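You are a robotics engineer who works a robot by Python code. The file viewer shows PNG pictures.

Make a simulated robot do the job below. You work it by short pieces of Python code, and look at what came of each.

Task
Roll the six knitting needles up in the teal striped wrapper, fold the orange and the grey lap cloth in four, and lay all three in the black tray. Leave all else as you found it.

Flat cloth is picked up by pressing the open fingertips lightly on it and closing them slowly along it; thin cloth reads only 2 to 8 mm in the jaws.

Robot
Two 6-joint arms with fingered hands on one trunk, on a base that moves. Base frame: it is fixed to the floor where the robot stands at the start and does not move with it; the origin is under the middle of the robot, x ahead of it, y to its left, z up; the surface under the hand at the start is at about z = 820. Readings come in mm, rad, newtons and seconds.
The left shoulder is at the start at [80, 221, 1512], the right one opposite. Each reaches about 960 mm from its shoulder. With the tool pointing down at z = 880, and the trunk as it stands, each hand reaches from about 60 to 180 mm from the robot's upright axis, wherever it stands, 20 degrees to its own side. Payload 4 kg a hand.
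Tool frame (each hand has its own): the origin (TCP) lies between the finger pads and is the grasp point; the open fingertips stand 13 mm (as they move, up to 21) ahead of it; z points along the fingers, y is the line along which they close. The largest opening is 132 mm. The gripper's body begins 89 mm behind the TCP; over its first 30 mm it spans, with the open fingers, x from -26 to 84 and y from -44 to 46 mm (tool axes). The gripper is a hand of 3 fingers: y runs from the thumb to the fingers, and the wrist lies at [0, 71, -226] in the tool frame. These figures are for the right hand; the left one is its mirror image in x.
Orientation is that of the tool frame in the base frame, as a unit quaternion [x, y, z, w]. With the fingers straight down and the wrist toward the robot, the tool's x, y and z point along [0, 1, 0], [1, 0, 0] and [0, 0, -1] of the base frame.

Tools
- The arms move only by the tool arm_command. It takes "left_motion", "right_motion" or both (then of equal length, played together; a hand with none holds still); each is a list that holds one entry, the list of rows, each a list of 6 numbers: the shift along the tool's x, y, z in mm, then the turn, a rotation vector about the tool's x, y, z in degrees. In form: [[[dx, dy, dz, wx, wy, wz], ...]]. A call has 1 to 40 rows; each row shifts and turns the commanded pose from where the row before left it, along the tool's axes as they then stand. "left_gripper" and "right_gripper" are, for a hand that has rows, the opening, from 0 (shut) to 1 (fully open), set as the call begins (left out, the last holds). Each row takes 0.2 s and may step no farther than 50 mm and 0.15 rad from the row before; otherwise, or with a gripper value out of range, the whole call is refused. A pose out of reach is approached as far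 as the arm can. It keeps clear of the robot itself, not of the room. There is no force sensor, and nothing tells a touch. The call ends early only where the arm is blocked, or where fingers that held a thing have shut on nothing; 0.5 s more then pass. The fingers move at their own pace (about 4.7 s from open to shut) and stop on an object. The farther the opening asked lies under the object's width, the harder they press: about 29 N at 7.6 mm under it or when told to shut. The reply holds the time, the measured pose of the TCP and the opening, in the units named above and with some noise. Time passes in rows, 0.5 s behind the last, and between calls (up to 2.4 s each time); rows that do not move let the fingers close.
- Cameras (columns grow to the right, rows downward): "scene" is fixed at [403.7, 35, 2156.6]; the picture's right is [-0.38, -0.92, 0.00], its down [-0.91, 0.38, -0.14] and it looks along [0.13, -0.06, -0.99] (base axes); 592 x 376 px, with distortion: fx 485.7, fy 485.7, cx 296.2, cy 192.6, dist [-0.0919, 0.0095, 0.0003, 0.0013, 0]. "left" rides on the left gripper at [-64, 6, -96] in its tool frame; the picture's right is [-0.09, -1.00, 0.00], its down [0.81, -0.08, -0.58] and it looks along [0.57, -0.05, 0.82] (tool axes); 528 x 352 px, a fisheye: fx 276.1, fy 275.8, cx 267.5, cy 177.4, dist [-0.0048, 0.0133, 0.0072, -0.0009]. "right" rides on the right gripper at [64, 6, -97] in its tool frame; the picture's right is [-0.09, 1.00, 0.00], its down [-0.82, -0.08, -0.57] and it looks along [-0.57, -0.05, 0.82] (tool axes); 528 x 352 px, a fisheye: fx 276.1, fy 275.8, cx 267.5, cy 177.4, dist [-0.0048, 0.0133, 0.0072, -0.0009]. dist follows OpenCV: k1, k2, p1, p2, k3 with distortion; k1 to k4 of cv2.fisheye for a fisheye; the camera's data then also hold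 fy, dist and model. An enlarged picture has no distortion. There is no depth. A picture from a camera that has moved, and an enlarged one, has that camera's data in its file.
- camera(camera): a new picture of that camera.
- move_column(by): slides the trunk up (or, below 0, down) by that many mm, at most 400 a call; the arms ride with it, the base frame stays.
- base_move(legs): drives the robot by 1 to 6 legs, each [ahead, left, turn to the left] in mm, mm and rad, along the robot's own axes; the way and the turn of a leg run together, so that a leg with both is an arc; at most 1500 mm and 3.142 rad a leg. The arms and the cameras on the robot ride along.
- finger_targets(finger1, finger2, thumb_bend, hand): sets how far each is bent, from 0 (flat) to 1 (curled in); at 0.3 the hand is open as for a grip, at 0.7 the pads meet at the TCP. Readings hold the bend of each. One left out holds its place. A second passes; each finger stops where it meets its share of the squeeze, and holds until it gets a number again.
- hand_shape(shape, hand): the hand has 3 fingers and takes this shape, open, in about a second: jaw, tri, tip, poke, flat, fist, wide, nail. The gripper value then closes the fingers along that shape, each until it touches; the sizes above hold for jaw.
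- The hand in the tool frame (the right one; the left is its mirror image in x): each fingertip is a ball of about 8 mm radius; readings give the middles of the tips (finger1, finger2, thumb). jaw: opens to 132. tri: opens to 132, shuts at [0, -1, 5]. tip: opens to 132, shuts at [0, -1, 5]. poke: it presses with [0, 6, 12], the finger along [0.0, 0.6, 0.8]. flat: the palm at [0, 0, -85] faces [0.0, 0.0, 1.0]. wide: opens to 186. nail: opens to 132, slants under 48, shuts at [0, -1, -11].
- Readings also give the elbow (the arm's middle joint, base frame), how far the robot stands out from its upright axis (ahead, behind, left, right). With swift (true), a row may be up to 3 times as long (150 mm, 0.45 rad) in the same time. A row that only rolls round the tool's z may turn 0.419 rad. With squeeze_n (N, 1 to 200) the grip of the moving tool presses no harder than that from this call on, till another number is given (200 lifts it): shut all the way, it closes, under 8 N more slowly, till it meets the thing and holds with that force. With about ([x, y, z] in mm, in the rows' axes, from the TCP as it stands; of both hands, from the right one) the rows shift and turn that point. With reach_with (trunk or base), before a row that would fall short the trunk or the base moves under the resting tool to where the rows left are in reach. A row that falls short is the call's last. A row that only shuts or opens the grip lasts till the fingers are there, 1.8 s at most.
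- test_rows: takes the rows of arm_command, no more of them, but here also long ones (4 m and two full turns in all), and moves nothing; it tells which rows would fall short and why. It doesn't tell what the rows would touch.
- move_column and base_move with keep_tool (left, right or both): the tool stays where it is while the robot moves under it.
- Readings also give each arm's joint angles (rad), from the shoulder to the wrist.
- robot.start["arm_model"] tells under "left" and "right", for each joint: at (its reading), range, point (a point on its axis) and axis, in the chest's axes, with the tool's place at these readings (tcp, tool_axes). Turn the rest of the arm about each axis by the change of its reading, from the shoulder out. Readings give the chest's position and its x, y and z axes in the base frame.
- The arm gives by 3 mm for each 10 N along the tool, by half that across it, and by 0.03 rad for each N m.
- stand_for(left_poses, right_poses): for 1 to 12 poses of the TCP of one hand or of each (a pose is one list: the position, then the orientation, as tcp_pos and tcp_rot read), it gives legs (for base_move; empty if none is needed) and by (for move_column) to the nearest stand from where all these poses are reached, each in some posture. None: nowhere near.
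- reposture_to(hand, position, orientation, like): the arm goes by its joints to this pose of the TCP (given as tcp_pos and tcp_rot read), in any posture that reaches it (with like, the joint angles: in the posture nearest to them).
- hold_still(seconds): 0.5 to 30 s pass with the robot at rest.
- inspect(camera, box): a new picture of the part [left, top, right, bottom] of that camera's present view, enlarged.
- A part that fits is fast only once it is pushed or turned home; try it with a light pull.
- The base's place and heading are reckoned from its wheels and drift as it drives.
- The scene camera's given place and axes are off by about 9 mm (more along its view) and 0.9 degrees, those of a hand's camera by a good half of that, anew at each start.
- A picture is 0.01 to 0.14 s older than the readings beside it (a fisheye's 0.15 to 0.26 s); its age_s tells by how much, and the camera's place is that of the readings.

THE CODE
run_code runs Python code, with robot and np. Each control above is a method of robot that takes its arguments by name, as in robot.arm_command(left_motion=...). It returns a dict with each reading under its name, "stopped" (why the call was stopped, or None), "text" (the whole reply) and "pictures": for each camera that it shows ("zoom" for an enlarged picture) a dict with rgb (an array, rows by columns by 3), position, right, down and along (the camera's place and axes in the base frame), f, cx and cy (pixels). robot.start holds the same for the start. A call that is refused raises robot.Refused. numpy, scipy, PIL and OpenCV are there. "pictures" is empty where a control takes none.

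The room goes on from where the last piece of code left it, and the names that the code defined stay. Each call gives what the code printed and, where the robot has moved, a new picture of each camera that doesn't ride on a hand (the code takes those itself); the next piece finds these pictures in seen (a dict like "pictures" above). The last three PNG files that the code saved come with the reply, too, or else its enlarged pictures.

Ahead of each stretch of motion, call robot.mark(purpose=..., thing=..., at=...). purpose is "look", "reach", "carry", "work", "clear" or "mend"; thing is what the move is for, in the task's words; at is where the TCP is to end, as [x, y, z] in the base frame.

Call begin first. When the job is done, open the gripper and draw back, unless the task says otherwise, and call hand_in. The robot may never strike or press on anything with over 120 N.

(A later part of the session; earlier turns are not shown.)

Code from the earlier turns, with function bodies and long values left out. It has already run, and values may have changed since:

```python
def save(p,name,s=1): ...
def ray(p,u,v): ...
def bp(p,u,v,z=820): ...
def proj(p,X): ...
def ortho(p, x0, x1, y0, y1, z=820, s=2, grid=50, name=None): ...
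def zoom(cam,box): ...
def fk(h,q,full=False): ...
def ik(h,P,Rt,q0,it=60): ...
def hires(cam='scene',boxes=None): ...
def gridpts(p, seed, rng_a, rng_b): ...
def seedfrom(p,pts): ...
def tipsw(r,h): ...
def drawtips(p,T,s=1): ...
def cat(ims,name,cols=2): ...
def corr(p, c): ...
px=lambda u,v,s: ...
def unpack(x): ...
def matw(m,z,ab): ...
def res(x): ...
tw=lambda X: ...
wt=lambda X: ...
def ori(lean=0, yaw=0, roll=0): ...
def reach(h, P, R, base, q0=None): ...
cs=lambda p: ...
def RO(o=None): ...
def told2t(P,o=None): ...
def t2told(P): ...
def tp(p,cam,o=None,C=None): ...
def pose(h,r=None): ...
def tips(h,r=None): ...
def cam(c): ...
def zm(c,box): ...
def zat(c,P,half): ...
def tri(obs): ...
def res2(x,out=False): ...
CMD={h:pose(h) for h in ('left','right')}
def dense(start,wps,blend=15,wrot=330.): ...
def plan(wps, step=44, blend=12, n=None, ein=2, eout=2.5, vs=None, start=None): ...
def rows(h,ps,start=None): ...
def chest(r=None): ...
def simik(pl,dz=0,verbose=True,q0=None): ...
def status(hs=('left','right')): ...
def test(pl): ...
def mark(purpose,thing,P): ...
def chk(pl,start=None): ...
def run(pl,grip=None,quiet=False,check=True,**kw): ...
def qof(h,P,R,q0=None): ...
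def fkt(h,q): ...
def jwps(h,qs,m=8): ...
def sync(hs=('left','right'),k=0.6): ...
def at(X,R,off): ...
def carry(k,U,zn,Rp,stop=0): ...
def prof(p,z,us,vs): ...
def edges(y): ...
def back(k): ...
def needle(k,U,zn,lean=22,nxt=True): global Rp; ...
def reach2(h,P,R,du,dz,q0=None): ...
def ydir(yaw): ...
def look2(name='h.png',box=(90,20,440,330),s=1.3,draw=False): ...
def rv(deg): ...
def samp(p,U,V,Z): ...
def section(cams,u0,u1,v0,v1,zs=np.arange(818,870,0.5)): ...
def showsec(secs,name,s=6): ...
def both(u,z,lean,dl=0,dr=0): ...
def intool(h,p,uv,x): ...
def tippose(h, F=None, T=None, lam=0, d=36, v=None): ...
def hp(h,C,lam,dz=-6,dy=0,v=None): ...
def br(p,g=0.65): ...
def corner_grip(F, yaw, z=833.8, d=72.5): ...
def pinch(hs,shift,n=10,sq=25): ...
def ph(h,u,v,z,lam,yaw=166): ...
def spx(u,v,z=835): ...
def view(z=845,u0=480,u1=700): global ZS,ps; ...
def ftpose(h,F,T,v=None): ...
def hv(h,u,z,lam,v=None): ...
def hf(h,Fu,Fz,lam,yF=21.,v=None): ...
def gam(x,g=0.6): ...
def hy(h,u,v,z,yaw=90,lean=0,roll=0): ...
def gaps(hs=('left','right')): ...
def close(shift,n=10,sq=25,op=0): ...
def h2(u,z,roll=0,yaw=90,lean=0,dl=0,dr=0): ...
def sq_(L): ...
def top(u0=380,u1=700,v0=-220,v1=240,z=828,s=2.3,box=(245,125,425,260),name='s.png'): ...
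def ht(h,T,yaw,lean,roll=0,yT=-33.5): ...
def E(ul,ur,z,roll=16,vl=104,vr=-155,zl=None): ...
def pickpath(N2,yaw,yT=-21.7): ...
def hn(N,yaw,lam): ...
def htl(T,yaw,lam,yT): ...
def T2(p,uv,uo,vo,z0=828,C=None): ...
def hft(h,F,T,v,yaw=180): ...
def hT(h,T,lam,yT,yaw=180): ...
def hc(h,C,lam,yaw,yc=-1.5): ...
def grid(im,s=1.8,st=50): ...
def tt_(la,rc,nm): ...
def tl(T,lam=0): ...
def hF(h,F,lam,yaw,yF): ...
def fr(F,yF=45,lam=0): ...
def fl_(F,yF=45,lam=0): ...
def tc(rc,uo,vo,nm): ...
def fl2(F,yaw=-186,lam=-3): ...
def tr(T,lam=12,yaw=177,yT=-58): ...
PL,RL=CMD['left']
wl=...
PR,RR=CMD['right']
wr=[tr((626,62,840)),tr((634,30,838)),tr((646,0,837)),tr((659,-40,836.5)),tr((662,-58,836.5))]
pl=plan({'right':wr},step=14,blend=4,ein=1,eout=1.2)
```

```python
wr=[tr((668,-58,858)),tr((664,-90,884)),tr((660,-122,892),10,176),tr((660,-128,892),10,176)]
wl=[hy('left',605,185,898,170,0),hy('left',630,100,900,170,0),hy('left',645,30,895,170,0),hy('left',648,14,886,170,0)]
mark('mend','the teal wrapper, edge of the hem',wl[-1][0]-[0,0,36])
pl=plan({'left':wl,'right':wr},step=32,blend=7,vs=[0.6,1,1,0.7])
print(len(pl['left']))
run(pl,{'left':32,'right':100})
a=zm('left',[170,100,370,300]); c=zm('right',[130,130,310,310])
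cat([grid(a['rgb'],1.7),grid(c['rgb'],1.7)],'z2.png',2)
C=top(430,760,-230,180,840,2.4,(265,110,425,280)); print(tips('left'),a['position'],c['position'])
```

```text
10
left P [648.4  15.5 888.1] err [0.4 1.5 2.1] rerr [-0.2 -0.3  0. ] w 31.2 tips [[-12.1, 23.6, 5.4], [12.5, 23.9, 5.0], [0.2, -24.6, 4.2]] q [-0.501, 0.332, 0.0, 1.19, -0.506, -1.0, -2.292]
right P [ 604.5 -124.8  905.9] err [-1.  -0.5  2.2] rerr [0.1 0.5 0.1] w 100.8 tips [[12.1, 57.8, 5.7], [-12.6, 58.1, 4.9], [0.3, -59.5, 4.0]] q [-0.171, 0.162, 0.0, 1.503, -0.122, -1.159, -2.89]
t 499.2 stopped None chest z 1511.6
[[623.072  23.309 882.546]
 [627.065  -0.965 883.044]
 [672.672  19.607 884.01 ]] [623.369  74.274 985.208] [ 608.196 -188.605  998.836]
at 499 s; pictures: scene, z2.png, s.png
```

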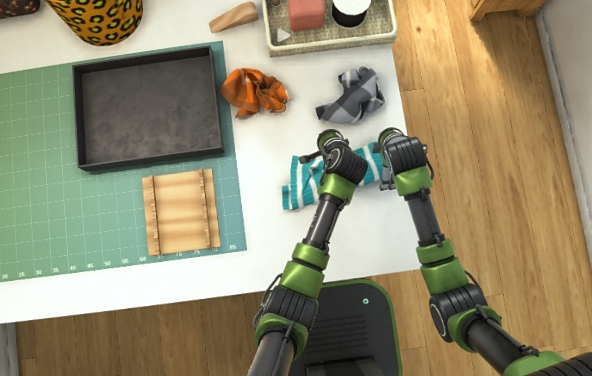

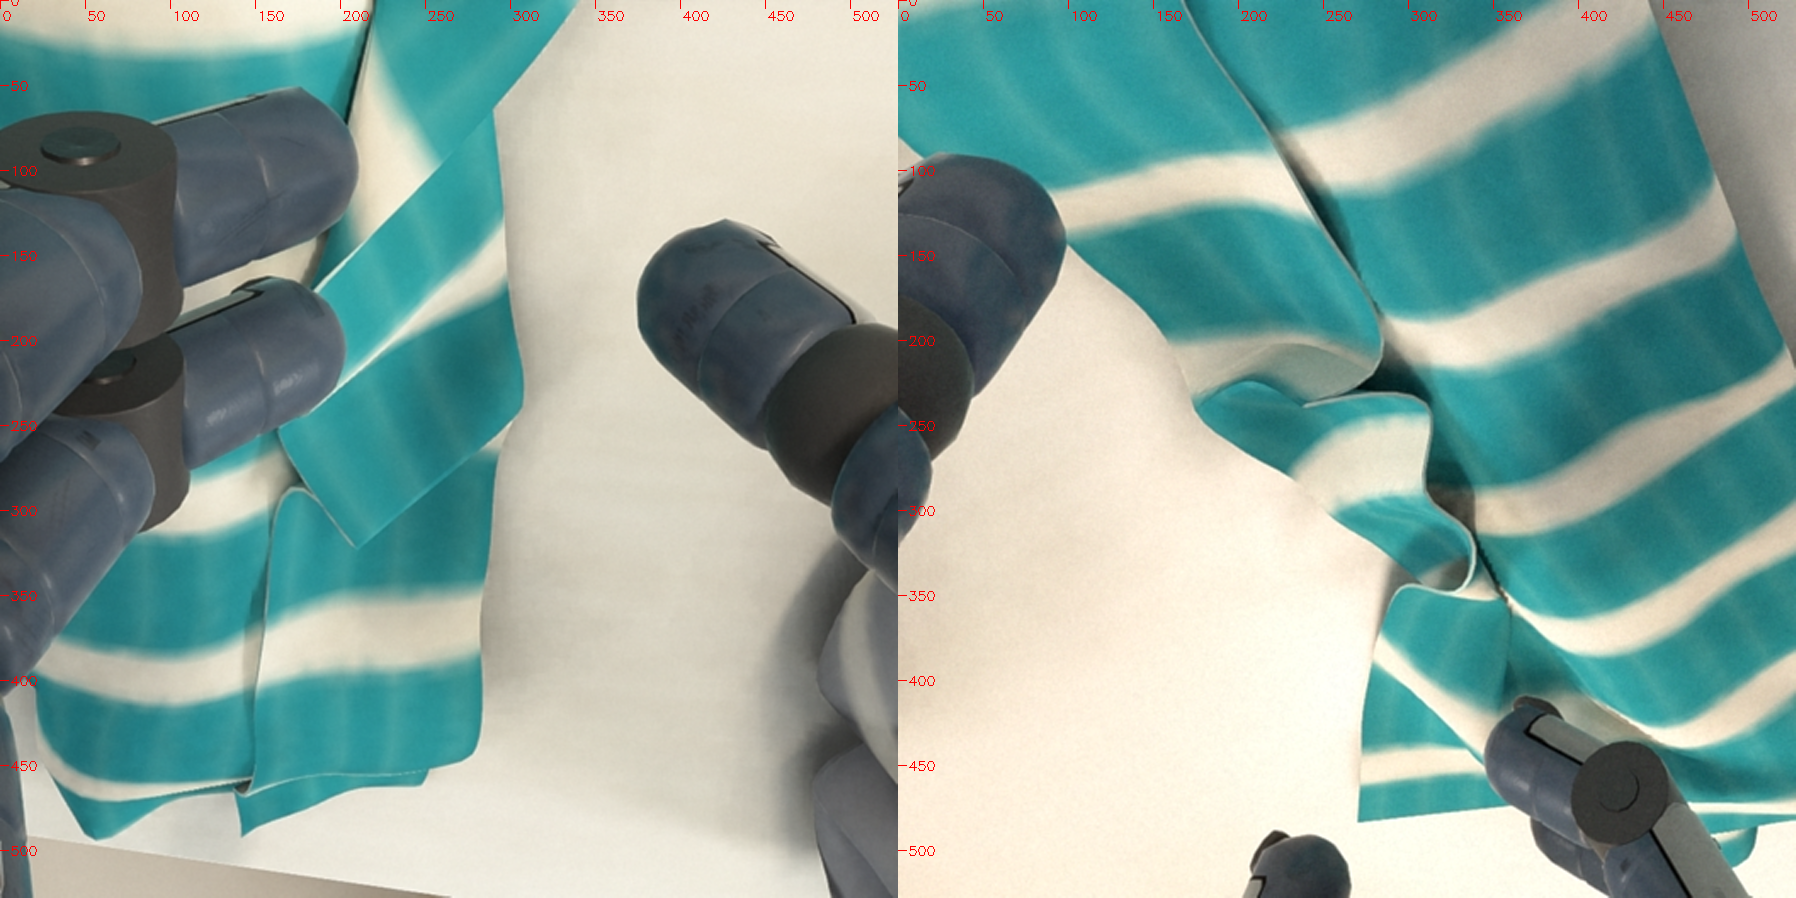

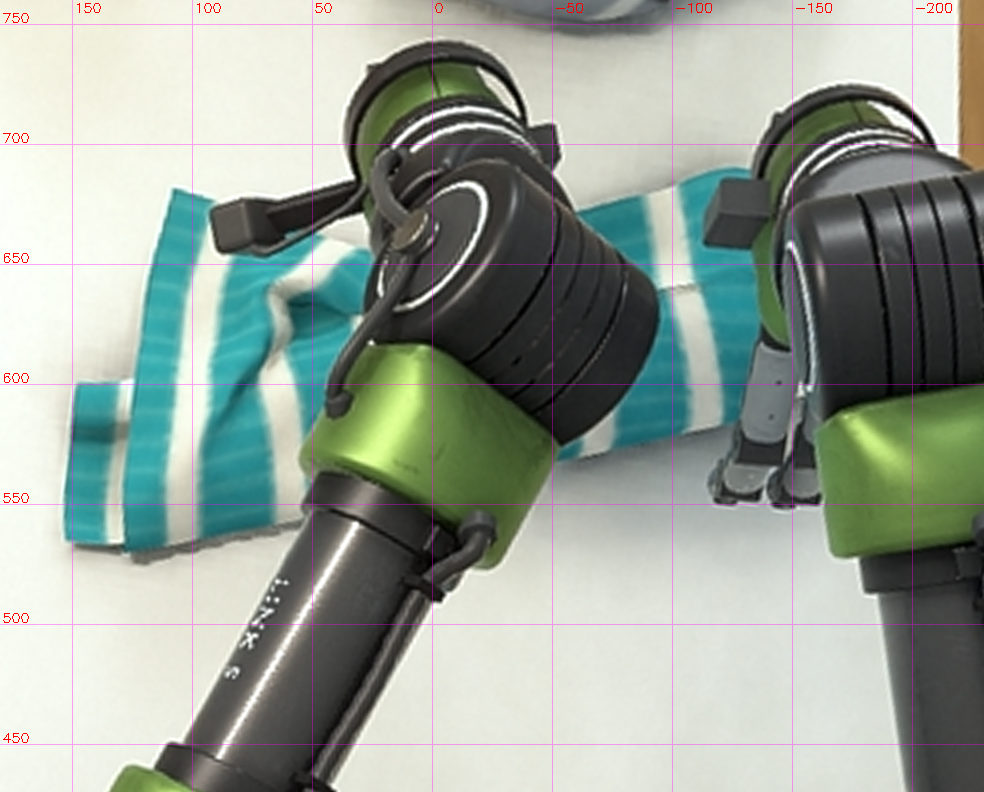

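```python
tt_((440,170),(1420,583),'edge s3 L'); tt_((385,222),(1465,585),'edge s3 R')
tt_((345,385),(1425,490),'edge s4 L'); tt_((310,410),(1430,420),'edge s4 R')
tt_((357,547),(1303,405),'pleat tip'); tt_((495,108),(1395,592),'edge s2.7')
tt_((503,212),(1338,512),'crease s4 L'); tt_((508,283),(1293,473),'crease s4 R'); tt_((523,400),(1197,408),'crease kink')
tt_((270,625),(1310,215),'edge s6 L'); tt_((485,585),(1072,240),'crease s6 L')
tt_((345,235),(1480,535),'floor s4 L'); tt_((280,450),(1415,368),'floor s5 L')
```

```text
edge s3 L [644.7   3.4 835.6] 1.1
edge s3 R [636.4  -2.5 844.1] 0.6
edge s4 L [637.2 -32.1 845.5] 0.5
edge s4 R [633.2 -43.2 839.8] 0.5
pleat tip [648.4 -62.8 850.2] 1.4
edge s2.7 [651.5  12.2 828.7] 1.6
crease s4 L [658.7  -7.9 821.6] 0.9
crease s4 R [664.  -21.4 821.2] 1.1
crease kink [674.7 -44.9 822.4] 1.5
edge s6 L [638.  -93.8 844. ] 1.3
crease s6 L [679.8 -89.5 827.4] 0.7
floor s4 L [631.5  -9.3 838.6] 0.7
floor s5 L [631.6 -54.7 838.4] 0.9
at 499 s; pictures: none, as the robot has not moved
```

```python
def fR(F,yF=38,lam=0,yaw=175): return hF('right',np.array(F,float)+[1.5,0,-2],lam,yaw,yF)
def fL(F,yF=31,lam=0,yaw=-170): return hF('left',np.array(F,float)+[-0.5,-1.2,-1.7],lam,yaw,yF)
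wl=[fL((620,-26,872))]; wr=[fR((630,-168,880))]
mark('mend','the teal wrapper, edge of the hem',wl[-1][0]-[0,0,25])
pl=plan({'left':wl,'right':wr},n=7)
run(pl,{'left':45,'right':60})
a=zm('left',[150,60,370,280]); c=zm('right',[170,60,390,280])
cat([grid(a['rgb'],1.7),grid(c['rgb'],1.7)],'z2.png',2)
b=zat('left',np.array([655,-155,840.]),40); Cs=zm('scene',[360,130,410,180])
cat([b['rgb'],Cs['rgb']],'z.png',2)
print(tips('left'),tips('right'),a['position'],c['position'])
```

```text
left P [650.5 -20.9 876.8] err [0.5 1.  1.6] rerr [-0.2 -0.3  0. ] w 44.7 tips [[-11.3, 29.5, 4.8], [11.8, 31.2, 5.4], [-0.1, -31.6, 4.1]] q [-0.56, 0.405, 0.0, 1.045, -0.559, -0.969, -2.187]
right P [ 668.4 -170.7  884.9] err [-1.   0.6  2. ] rerr [0.1 0.3 0.1] w 59.7 tips [[11.6, 37.6, 4.9], [-11.8, 38.2, 5.1], [0.1, -40.0, 4.5]] q [-0.075, 0.22, 0.0, 1.339, -0.124, -0.874, -2.944]
t 501.7 stopped None chest z 1511.6
[[619.536 -14.887 871.823]
 [621.893 -37.932 871.309]
 [681.648 -15.258 872.84 ]] [[ 629.917 -179.054  880.208]
 [ 631.316 -155.688  880.053]
 [ 708.217 -174.222  880.157]] [625.602  37.918 974.006] [ 654.731 -233.197  977.968]
at 502 s; pictures: scene, z2.png, z.png
```

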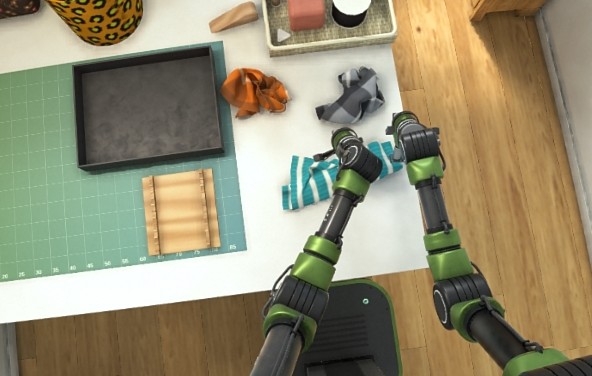

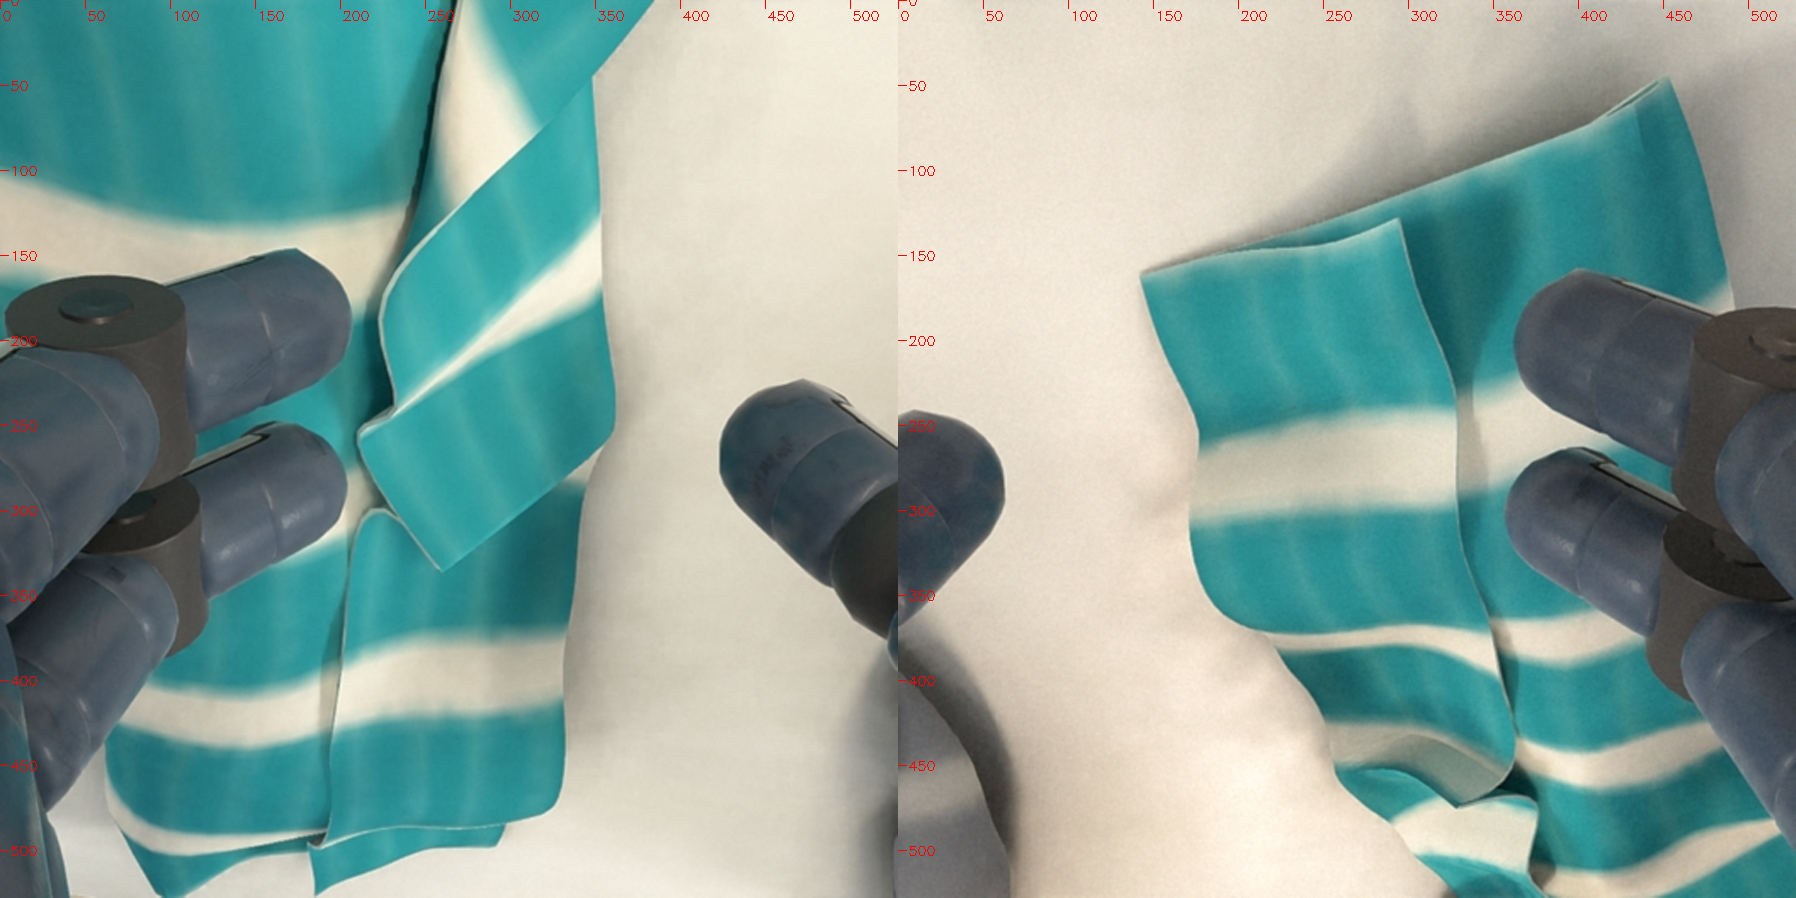

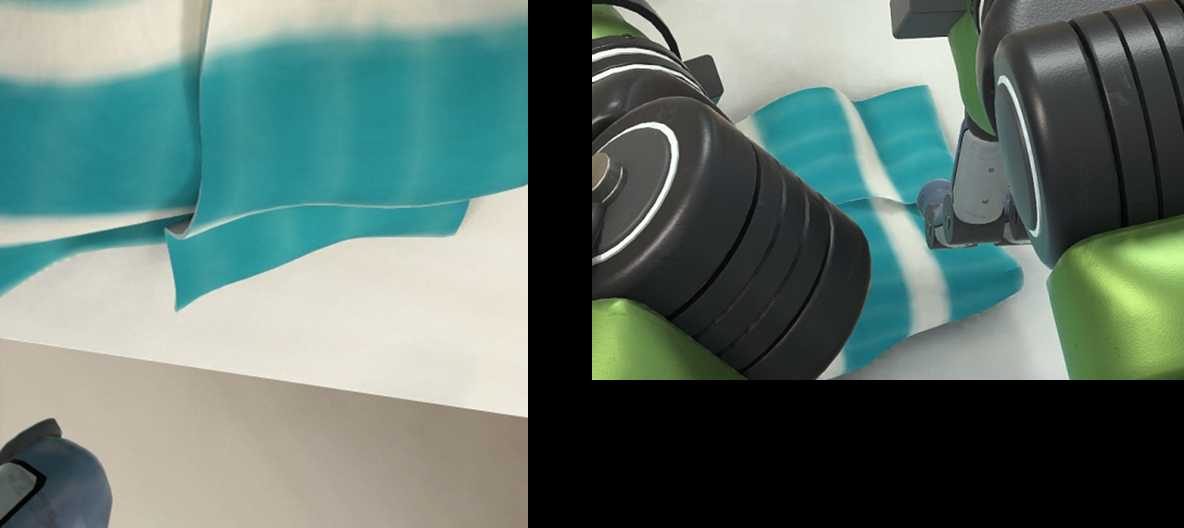

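```python
def tb(lb,rc,nm):
    r=tri([(b,lb),(c,((rc[0]-898)/1.7,rc[1]/1.7))]); print(nm,r[0].round(1),round(float(r[1][0]),1))
tb((178,311),(1399,219),'hem corner'); tb((457,235),(1141,273),'crease end')
def ts(rc,sp,nm):
    r=tri([(Cs,(sp[0]-592,sp[1])),(c,((rc[0]-898)/1.7,rc[1]/1.7))]); print(nm,r[0].round(1),round(float(r[1][0]),1))
ts((1141,273),(928,85),'crease end'); ts((1456,410),(896,200),'hem edge s7 R'); ts((1458,510),(876,198),'hem edge s7 L')
ts((1462,395),(899,202),'floor s7 R'); ts((1462,493),(869,200),'floor s7 L'); ts((1668,78),(1022,280),'near corner')
ts((1198,447),(856,101),'crease s7 R'); ts((1190,527),(833,88),'crease s7 L')
for z in (825,830,835,840): print(z,bp(c,(1400-898)/1.7,185/1.7,z).round(1), bp(c,(1520-898)/1.7,146/1.7,z).round(1))
```

```text
hem corner [ 645.6 -180.2  836.6] 0.9
crease end [ 688.5 -172.8  820.6] 1.0
crease end [ 689.3 -173.   821.9] 0.2
hem edge s7 R [ 642.  -149.8  842.9] 1.5
hem edge s7 L [ 643.5 -139.4  854.8] 0.8
floor s7 R [ 640.8 -151.3  841.4] 2.1
floor s7 L [ 642.7 -138.3  849.4] 0.8
near corner [ 608.2 -192.7  835.5] 1.1
crease s7 R [ 685.5 -143.4  831.1] 0.6
crease s7 L [ 688.7 -133.6  841.1] 0.1
825 [ 645.1 -181.2  825. ] [ 626.3 -183.9  825. ]
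830 [ 645.4 -182.9  830. ] [ 627.3 -185.5  830. ]
835 [ 645.7 -184.6  835. ] [ 628.2 -187.1  835. ]
840 [ 646.  -186.3  840. ] [ 629.1 -188.7  840. ]
at 502 s; pictures: none, as the robot has not moved
```

```python
wl=[fL((620,-22,858),lam=6),fL((620.5,-22,847.5),lam=12)]; wr=[fR((630,-179,852),yaw=174),fR((630.5,-180,835),yaw=174)]
mark('mend','the teal wrapper, edge of the hem',wl[-1][0])
pl=plan({'left':wl,'right':wr},n=7,blend=4)
run(pl)
a=zm('left',[150,60,370,280]); c=zm('right',[170,60,390,280])
cat([grid(a['rgb'],1.5),grid(c['rgb'],1.5)],'z2.png',2)
print(tips('left'),tips('right'))
```

```text
left P [651.7 -16.6 846.2] err [0.8 1.2 2.1] rerr [ 0.1 -0.3 -0.1] w 44.7 tips [[-11.3, 29.5, 4.8], [12.6, 29.8, 4.9], [-0.1, -31.6, 4.1]] q [-0.494, 0.579, 0.0, 0.696, -0.387, -0.913, -2.281]
right P [ 668.9 -183.3  839.8] err [-0.9  0.6  1.9] rerr [ 0.2  0.3 -0.2] w 59.7 tips [[11.6, 37.6, 4.9], [-11.8, 38.2, 5.1], [0.1, -40.0, 4.5]] q [-0.051, 0.246, 0.0, 1.171, -0.14, -0.731, -2.922]
t 503.4 stopped None chest z 1511.6
[[620.353 -10.592 847.497]
 [624.164 -34.188 847.436]
 [681.355 -11.273 835.774]] [[ 630.284 -190.795  835.048]
 [ 632.215 -167.466  834.93 ]
 [ 708.674 -187.746  835.101]]
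at 503 s; pictures: scene, z2.png
```

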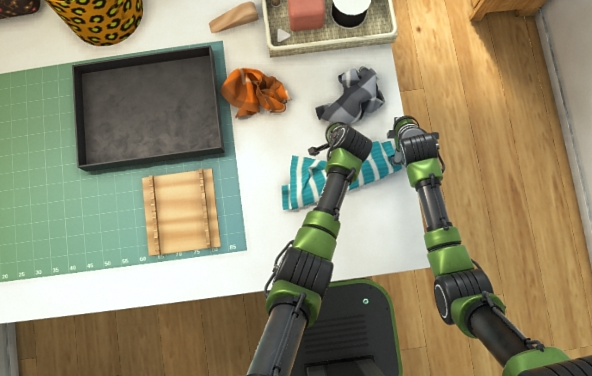

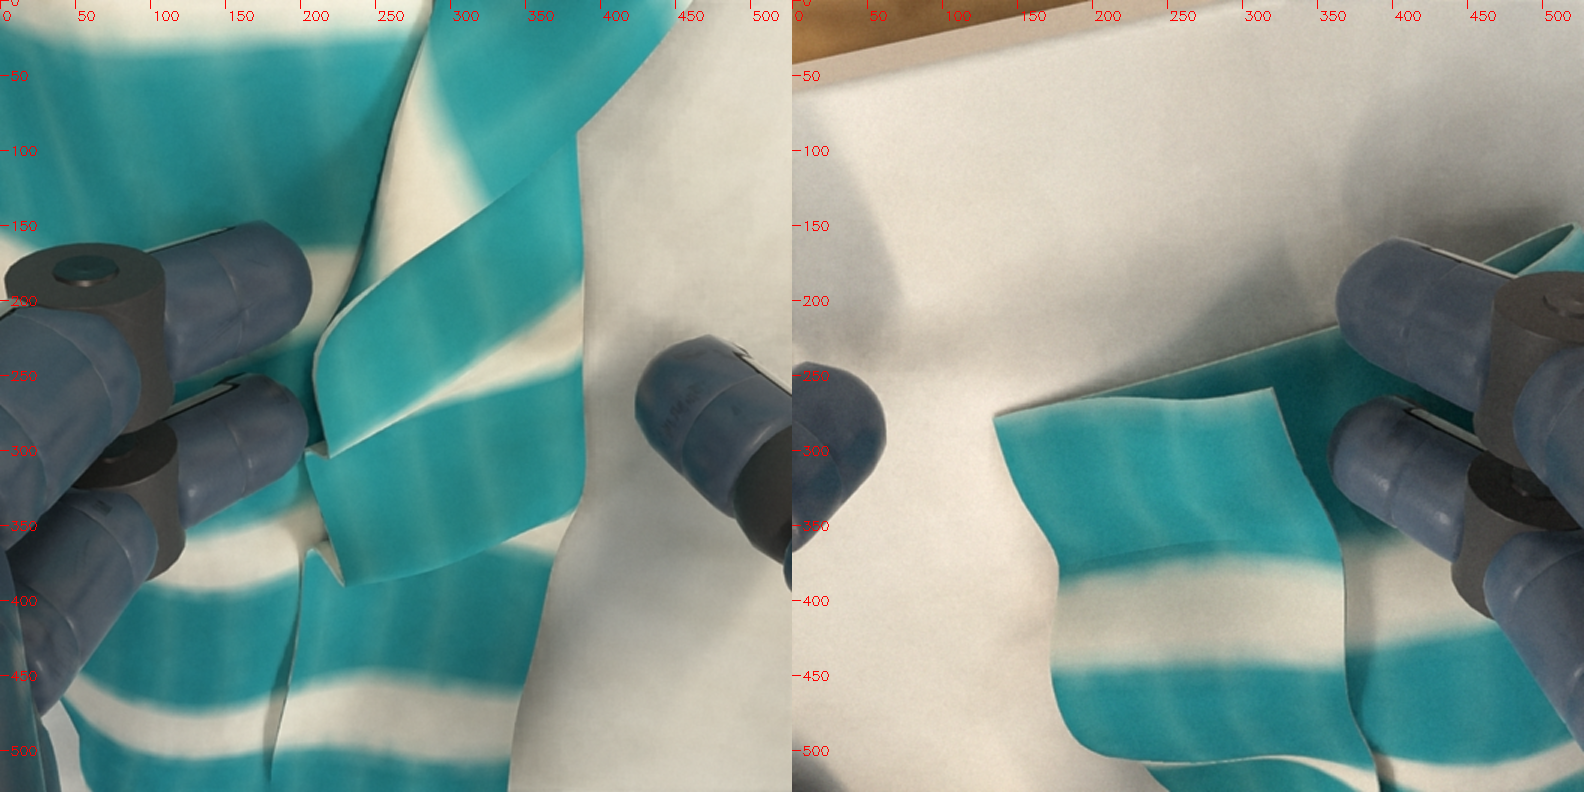

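```python
wl=[fL((626,-21,843),lam=8),fL((634,-20,838),lam=4)]; wr=[fR((634,-180,832.5),yaw=174),fR((648,-178,832),yaw=174)]
mark('mend','the teal wrapper, edge of the hem',wl[-1][0])
pl=plan({'left':wl,'right':wr},n=6,blend=2)
run(pl)
a=zm('left',[150,60,370,280]); c=zm('right',[170,60,390,280])
cat([grid(a['rgb'],1.5),grid(c['rgb'],1.5)],'z2.png',2)
print(tips('left'),tips('right'))
```

```text
left P [664.6 -14.4 840.9] err [0.3 1.4 1.9] rerr [-0.2  0.  -0.2] w 45.3 tips [[-11.6, 31.4, 4.4], [12.6, 29.8, 4.9], [-0.1, -31.6, 4.1]] q [-0.515, 0.529, 0.0, 0.75, -0.529, -0.84, -2.175]
right P [ 685.6 -181.3  836.6] err [-1.7  0.7  1.7] rerr [ 0.1  0.3 -0.2] w 59.7 tips [[11.6, 37.6, 4.9], [-11.8, 38.2, 5.1], [0.1, -40.0, 4.5]] q [-0.052, 0.304, 0.0, 1.08, -0.148, -0.698, -2.911]
t 504.9 stopped None chest z 1511.6
[[631.463  -8.362 838.685]
 [637.122 -31.945 838.162]
 [695.37   -9.006 834.579]] [[ 646.935 -188.711  831.909]
 [ 648.865 -165.383  831.753]
 [ 725.324 -185.663  831.856]]
at 505 s; pictures: scene, z2.png
```

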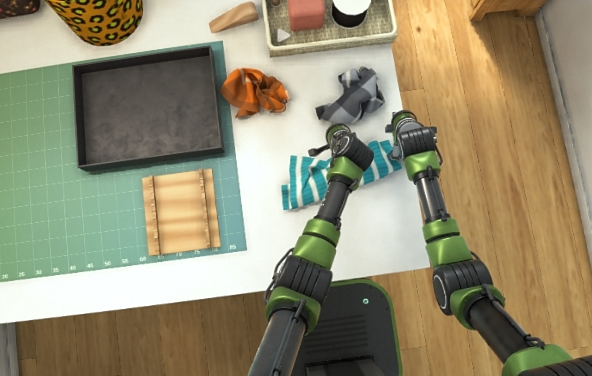

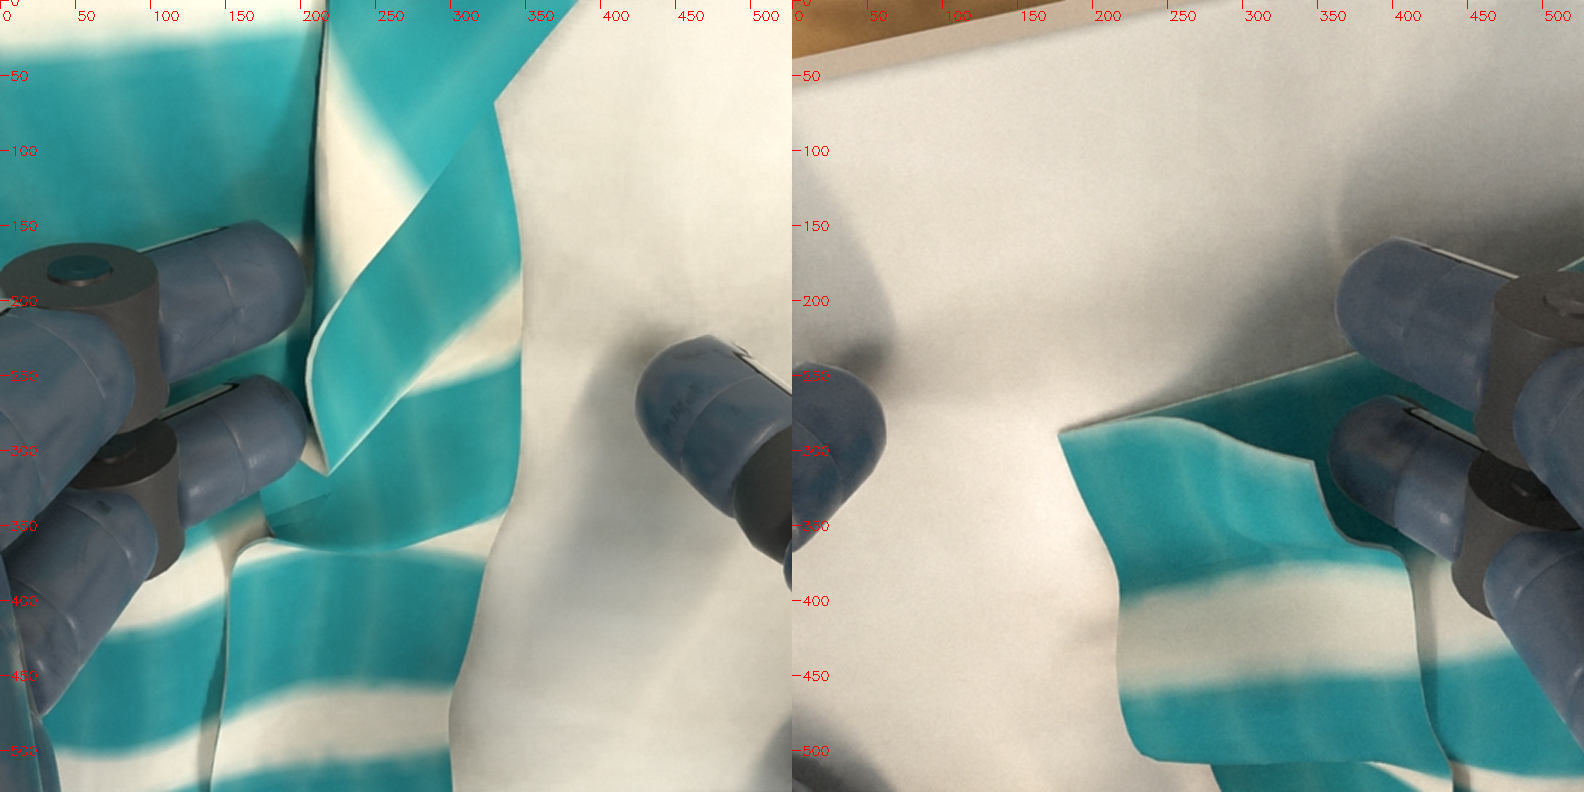

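```python
PL,RL=CMD['left']; PR,RR=CMD['right']
sr=[(PR+np.array(x,float),RR) for x in [(3,6,0.5),(5,13,1),(5,18,1.5),(4,20,2),(3,20,2),(2,20,2),(1,20,2),(0,20,2),(0,20,2),(0,20,2),(0,20,2),(0,20,2),(0,20,2)]]
sl=[(PL+np.array(x,float),RL) for x in [(1,-2,-0.5),(2,-4,-1),(3,-5,-1),(4,-5,-1),(4,-5,-1)]+[(4,-5,-1)]*8]
mark('mend','the teal wrapper, edge of the hem',sl[-1][0])
run({'left':sl,'right':sr},{'left':0,'right':0},squeeze_n=15)
print(gaps(('left','right')))
a=zm('left',[150,60,370,280]); c=zm('right',[170,60,390,280])
cat([grid(a['rgb'],1.5),grid(c['rgb'],1.5)],'z2.png',2)
print(tips('left'),tips('right'))
```

```text
left P [668.6 -19.8 839.3] err [0.3 1.  1.3] rerr [-0.2 -0.1 -0.2] w 0.0 tips [[-12.6, 6.3, 6.1], [11.9, 5.3, 6.6], [-0.4, -5.4, 5.2]] q [-0.52, 0.564, 0.0, 0.686, -0.546, -0.815, -2.147]
right P [ 686.7 -161.3  838.6] err [-0.6  0.7  1.7] rerr [ 0.1  0.2 -0.2] w 0.0 tips [[12.3, 2.8, 7.2], [-11.5, 3.3, 6.3], [0.5, -3.5, 4.7]] q [-0.094, 0.309, 0.0, 1.079, -0.187, -0.709, -2.85]
t 508.1 stopped None chest z 1511.6
{'left': (np.float64(11.7), np.float64(10.7)), 'right': (np.float64(6.3), np.float64(6.8))}
[[659.881  -8.557 833.597]
 [665.002 -32.537 833.116]
 [673.521 -18.581 833.745]] [[ 682.598 -173.205  831.382]
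 [ 684.675 -149.493  832.337]
 [ 690.144 -162.162  833.887]]
at 509 s; pictures: scene, z2.png
```

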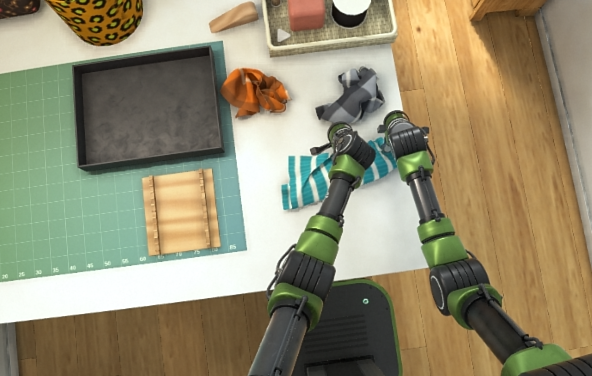

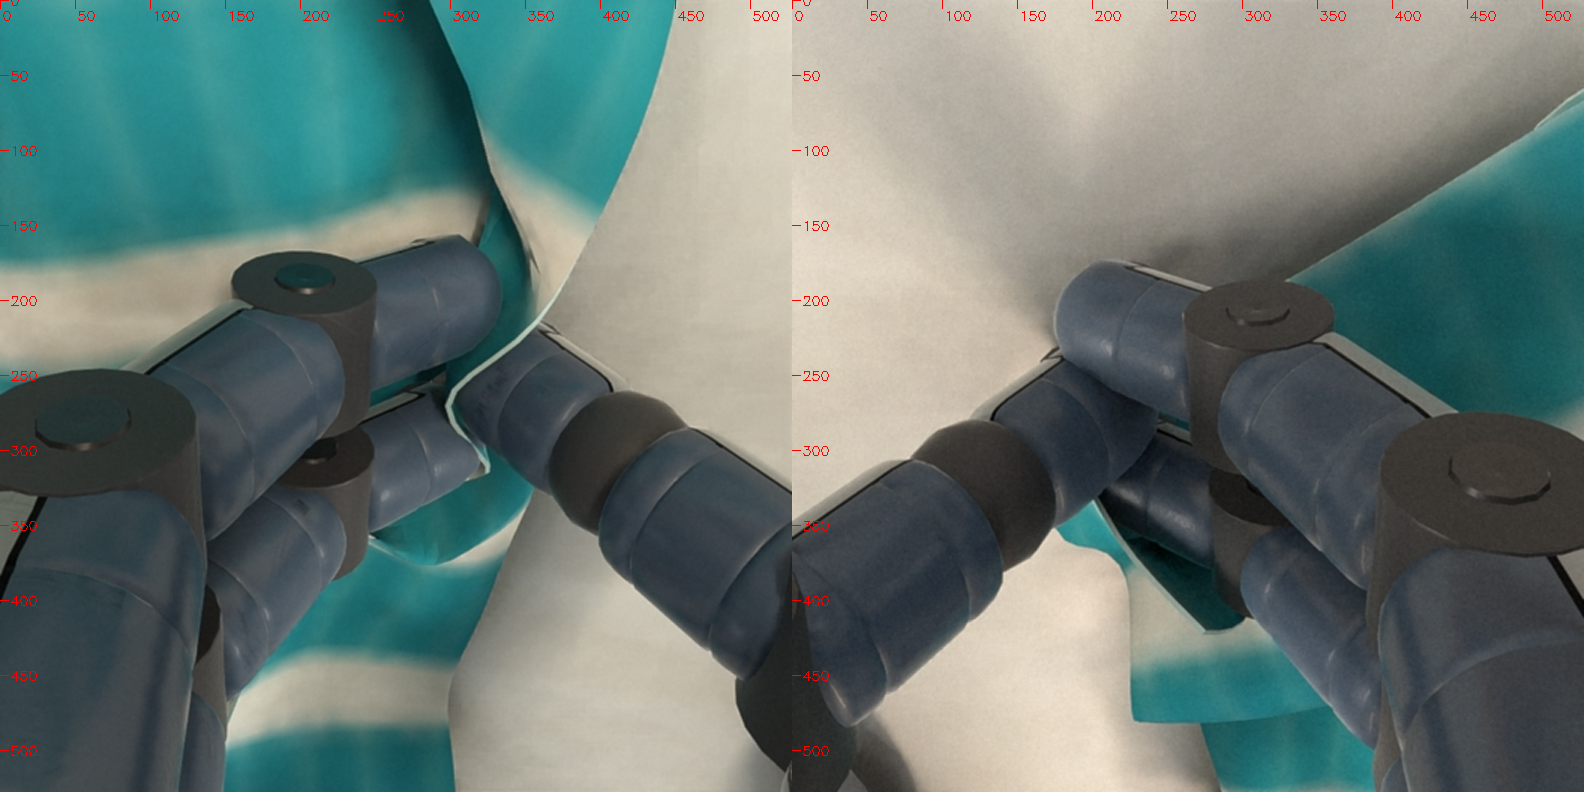

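```python
wl=[hc('left',(676,-18,846),-4,-170),hc('left',(692,-12,850),-10,-170),hc('left',(706,-6,843),-14,-170)]
wr=[hc('right',(694,-162,843),-3,174),hc('right',(708,-164,846),-8,174),hc('right',(720,-165,840),-12,174)]
mark('mend','the teal wrapper, pulling the hem open',wl[-1][0])
pl=plan({'left':wl,'right':wr},n=9,blend=3)
run(pl)
print(gaps(('left','right')))
look2('h.png',box=(90,20,420,350),s=1.4)
C=top(430,780,-230,180,835,2.4,(265,100,425,280))
```

```text
left P [704.1  -5.9 848.7] err [0.6 0.6 1.8] rerr [ 0.  -0.2 -0. ] w 0.0 tips [[-12.1, 4.6, 5.6], [11.9, 5.3, 6.6], [-0.3, -5.2, 4.9]] q [-0.55, 0.471, 0.0, 0.78, -0.981, -0.712, -1.81]
right P [ 716.4 -163.7  845.5] err [-1.3  1.1  1.5] rerr [ 0.1  0.2 -0.1] w 0.0 tips [[12.0, 2.6, 5.4], [-11.8, 3.4, 5.8], [0.1, -1.2, 4.2]] q [-0.103, 0.272, 0.0, 1.093, -0.339, -0.492, -2.717]
t 510.9 stopped None chest z 1511.6
{'left': (np.float64(9.8), np.float64(10.5)), 'right': (np.float64(3.8), np.float64(4.6))}
at 512 s; pictures: scene, h.png, s.png
```

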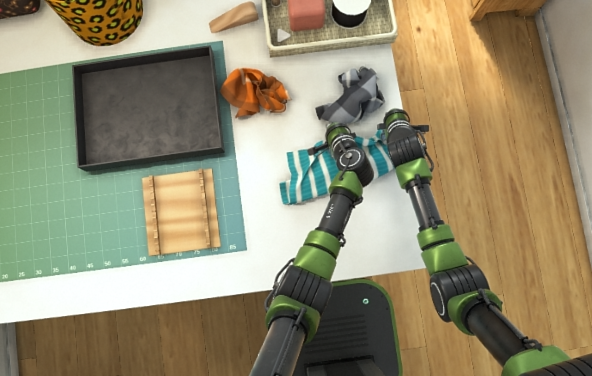

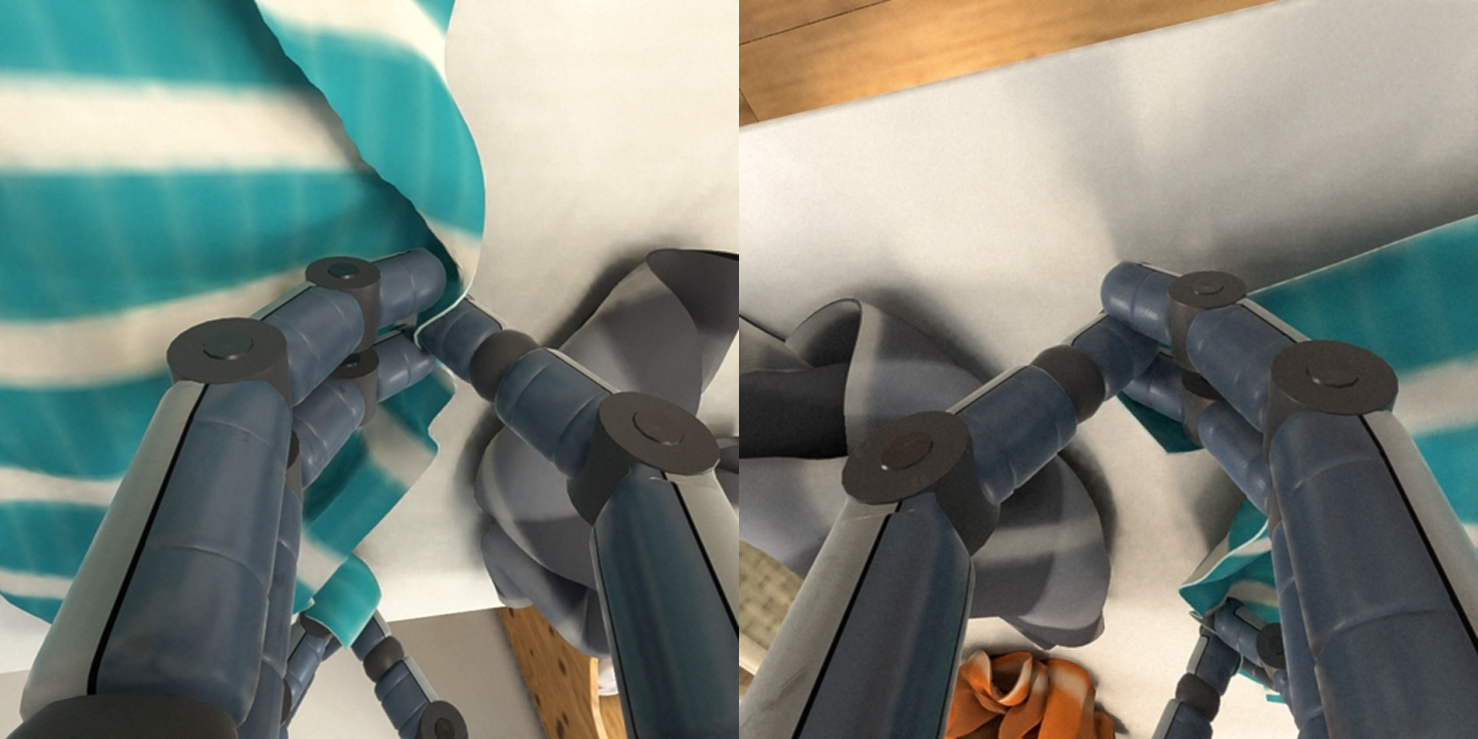

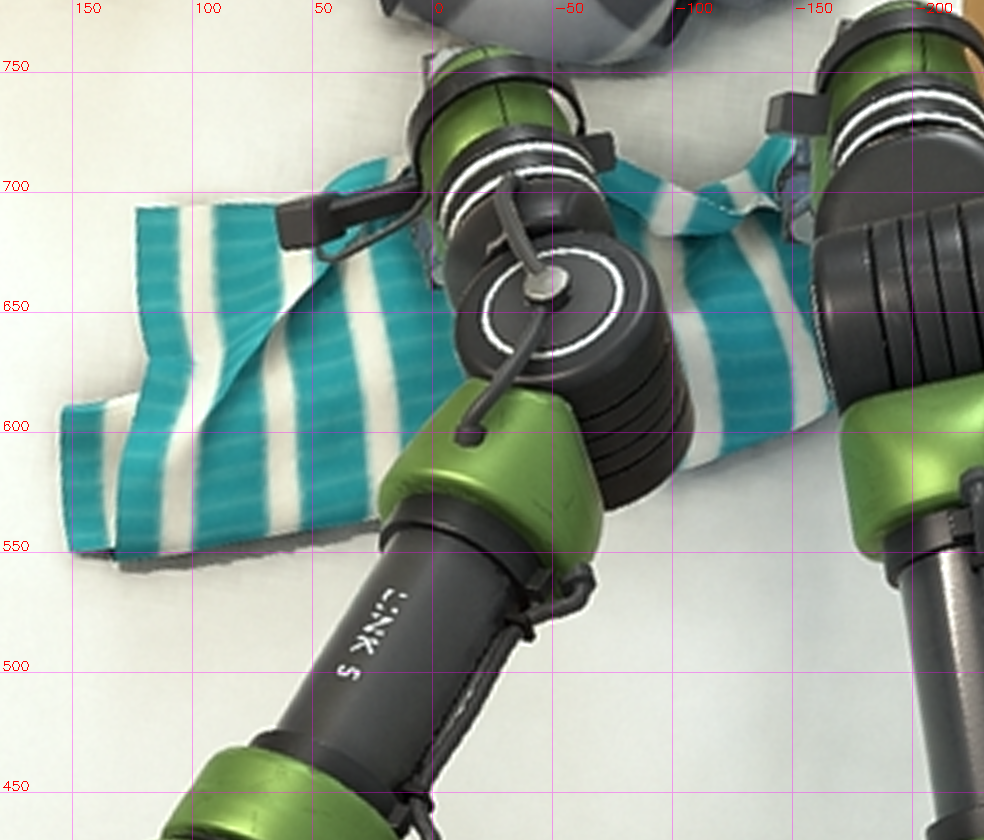

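```python
def rc_(C,lam=-5,yaw=180,roll=-12):
    R=ori(lam,yaw,roll); return (np.array(C,float)+[1.3,-0.8,-1.6]-R@np.array([0,0,4.8]),R)
wr=[rc_((706,-168,860),-10,175,-4),rc_((665,-148,880),-6,178,-10),rc_((640,-122,872)),rc_((643,-118,856)),rc_((657,-116,844)),rc_((672,-114,838)),rc_((700,-110,835.5)),rc_((724,-108,835.5))]
PL,RL=CMD['left']
wl=[(PL+np.array([0.3,1,-0.5])*k,RL) for k in range(1,9)]
mark('mend','the teal wrapper, laying the hem flat',wr[-1][0])
pl=plan({'left':wl,'right':wr},step=15,blend=4,vs=[1.3,1.6,1.3,1,1,1,1,1],ein=1.2,eout=1.5)
print(len(pl['left']))
run(pl)
print(gaps(('left','right')))
look2('h.png',box=(90,20,420,350),s=1.4)
C=top(430,780,-230,180,835,2.4,(265,100,425,280))
```

```text
14
right hand would fall short row 4 (row 4: joint 6 at its end (1 is at the shoulder); short by 11.0 mm and 0.052 rad; the last pose is in reach with the trunk moved by -150.0 mm; with reach_with the robot looks for a place from which the rows are in reach)
Traceback (most recent call last):
  File "code195", line 9, in <module>
    run(pl)
    ~~~^^^^
  File "code16", line 11, in run
    if check and not chk(pl): raise RuntimeError('would fall short')
                              ^^^^^^^^^^^^^^^^^^^^^^^^^^^^^^^^^^^^^^
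RuntimeError: would fall short
at 513 s; pictures: scene
```

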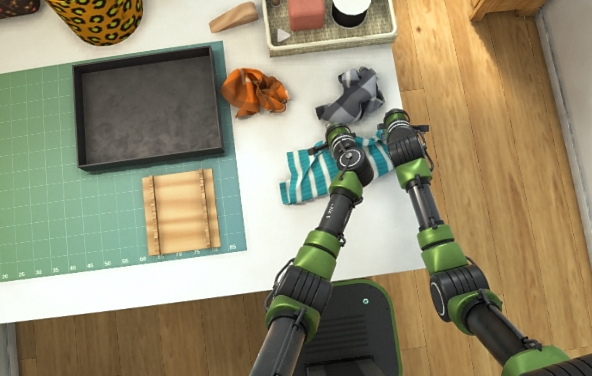

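```python
def mk(yaw,roll):
    return [rc_((706,-168,860),-10,172,roll/3),rc_((665,-148,880),-6,yaw,roll*0.8)]+[rc_(c_,-5,yaw,roll) for c_ in ((640,-122,872),(643,-118,856),(657,-116,844),(672,-114,838),(700,-110,835.5),(724,-108,835.5))]
for yaw,roll in ((172,-6),(168,-10),(165,-12)):
    wr=mk(yaw,roll)
    pl=plan({'left':wl,'right':wr},step=15,blend=4,vs=[1.3,1.6,1.3,1,1,1,1,1],ein=1.2,eout=1.5)
    ok=chk(pl); print(yaw,roll,ok)
    if ok: break
if ok:
    run(pl)
    print(gaps(('left','right')))
    look2('h.png',box=(90,20,420,350),s=1.4)
    C=top(430,780,-230,180,835,2.4,(265,100,425,280))
```

```text
172 -6 True
left P [706.4   2.7 844.6] err [0.5 1.1 1.7] rerr [ 0.  -0.2 -0.1] w 0.0 tips [[-12.1, 4.6, 5.6], [11.9, 5.3, 6.6], [-0.3, -5.2, 4.9]] q [-0.532, 0.469, 0.0, 0.771, -0.988, -0.695, -1.81]
right P [ 723.4 -108.   840.4] err [-1.5  1.3  1.7] rerr [ 0.1  0.2 -0.1] w 0.0 tips [[11.7, 1.1, 6.5], [-11.8, 3.4, 5.8], [0.1, -1.2, 4.2]] q [-0.164, 0.38, 0.0, 0.951, -0.244, -0.564, -2.658]
t 518.8 stopped None chest z 1511.6
{'left': (np.float64(9.8), np.float64(10.5)), 'right': (np.float64(2.3), np.float64(4.6))}
at 520 s; pictures: scene, h.png, s.png
```

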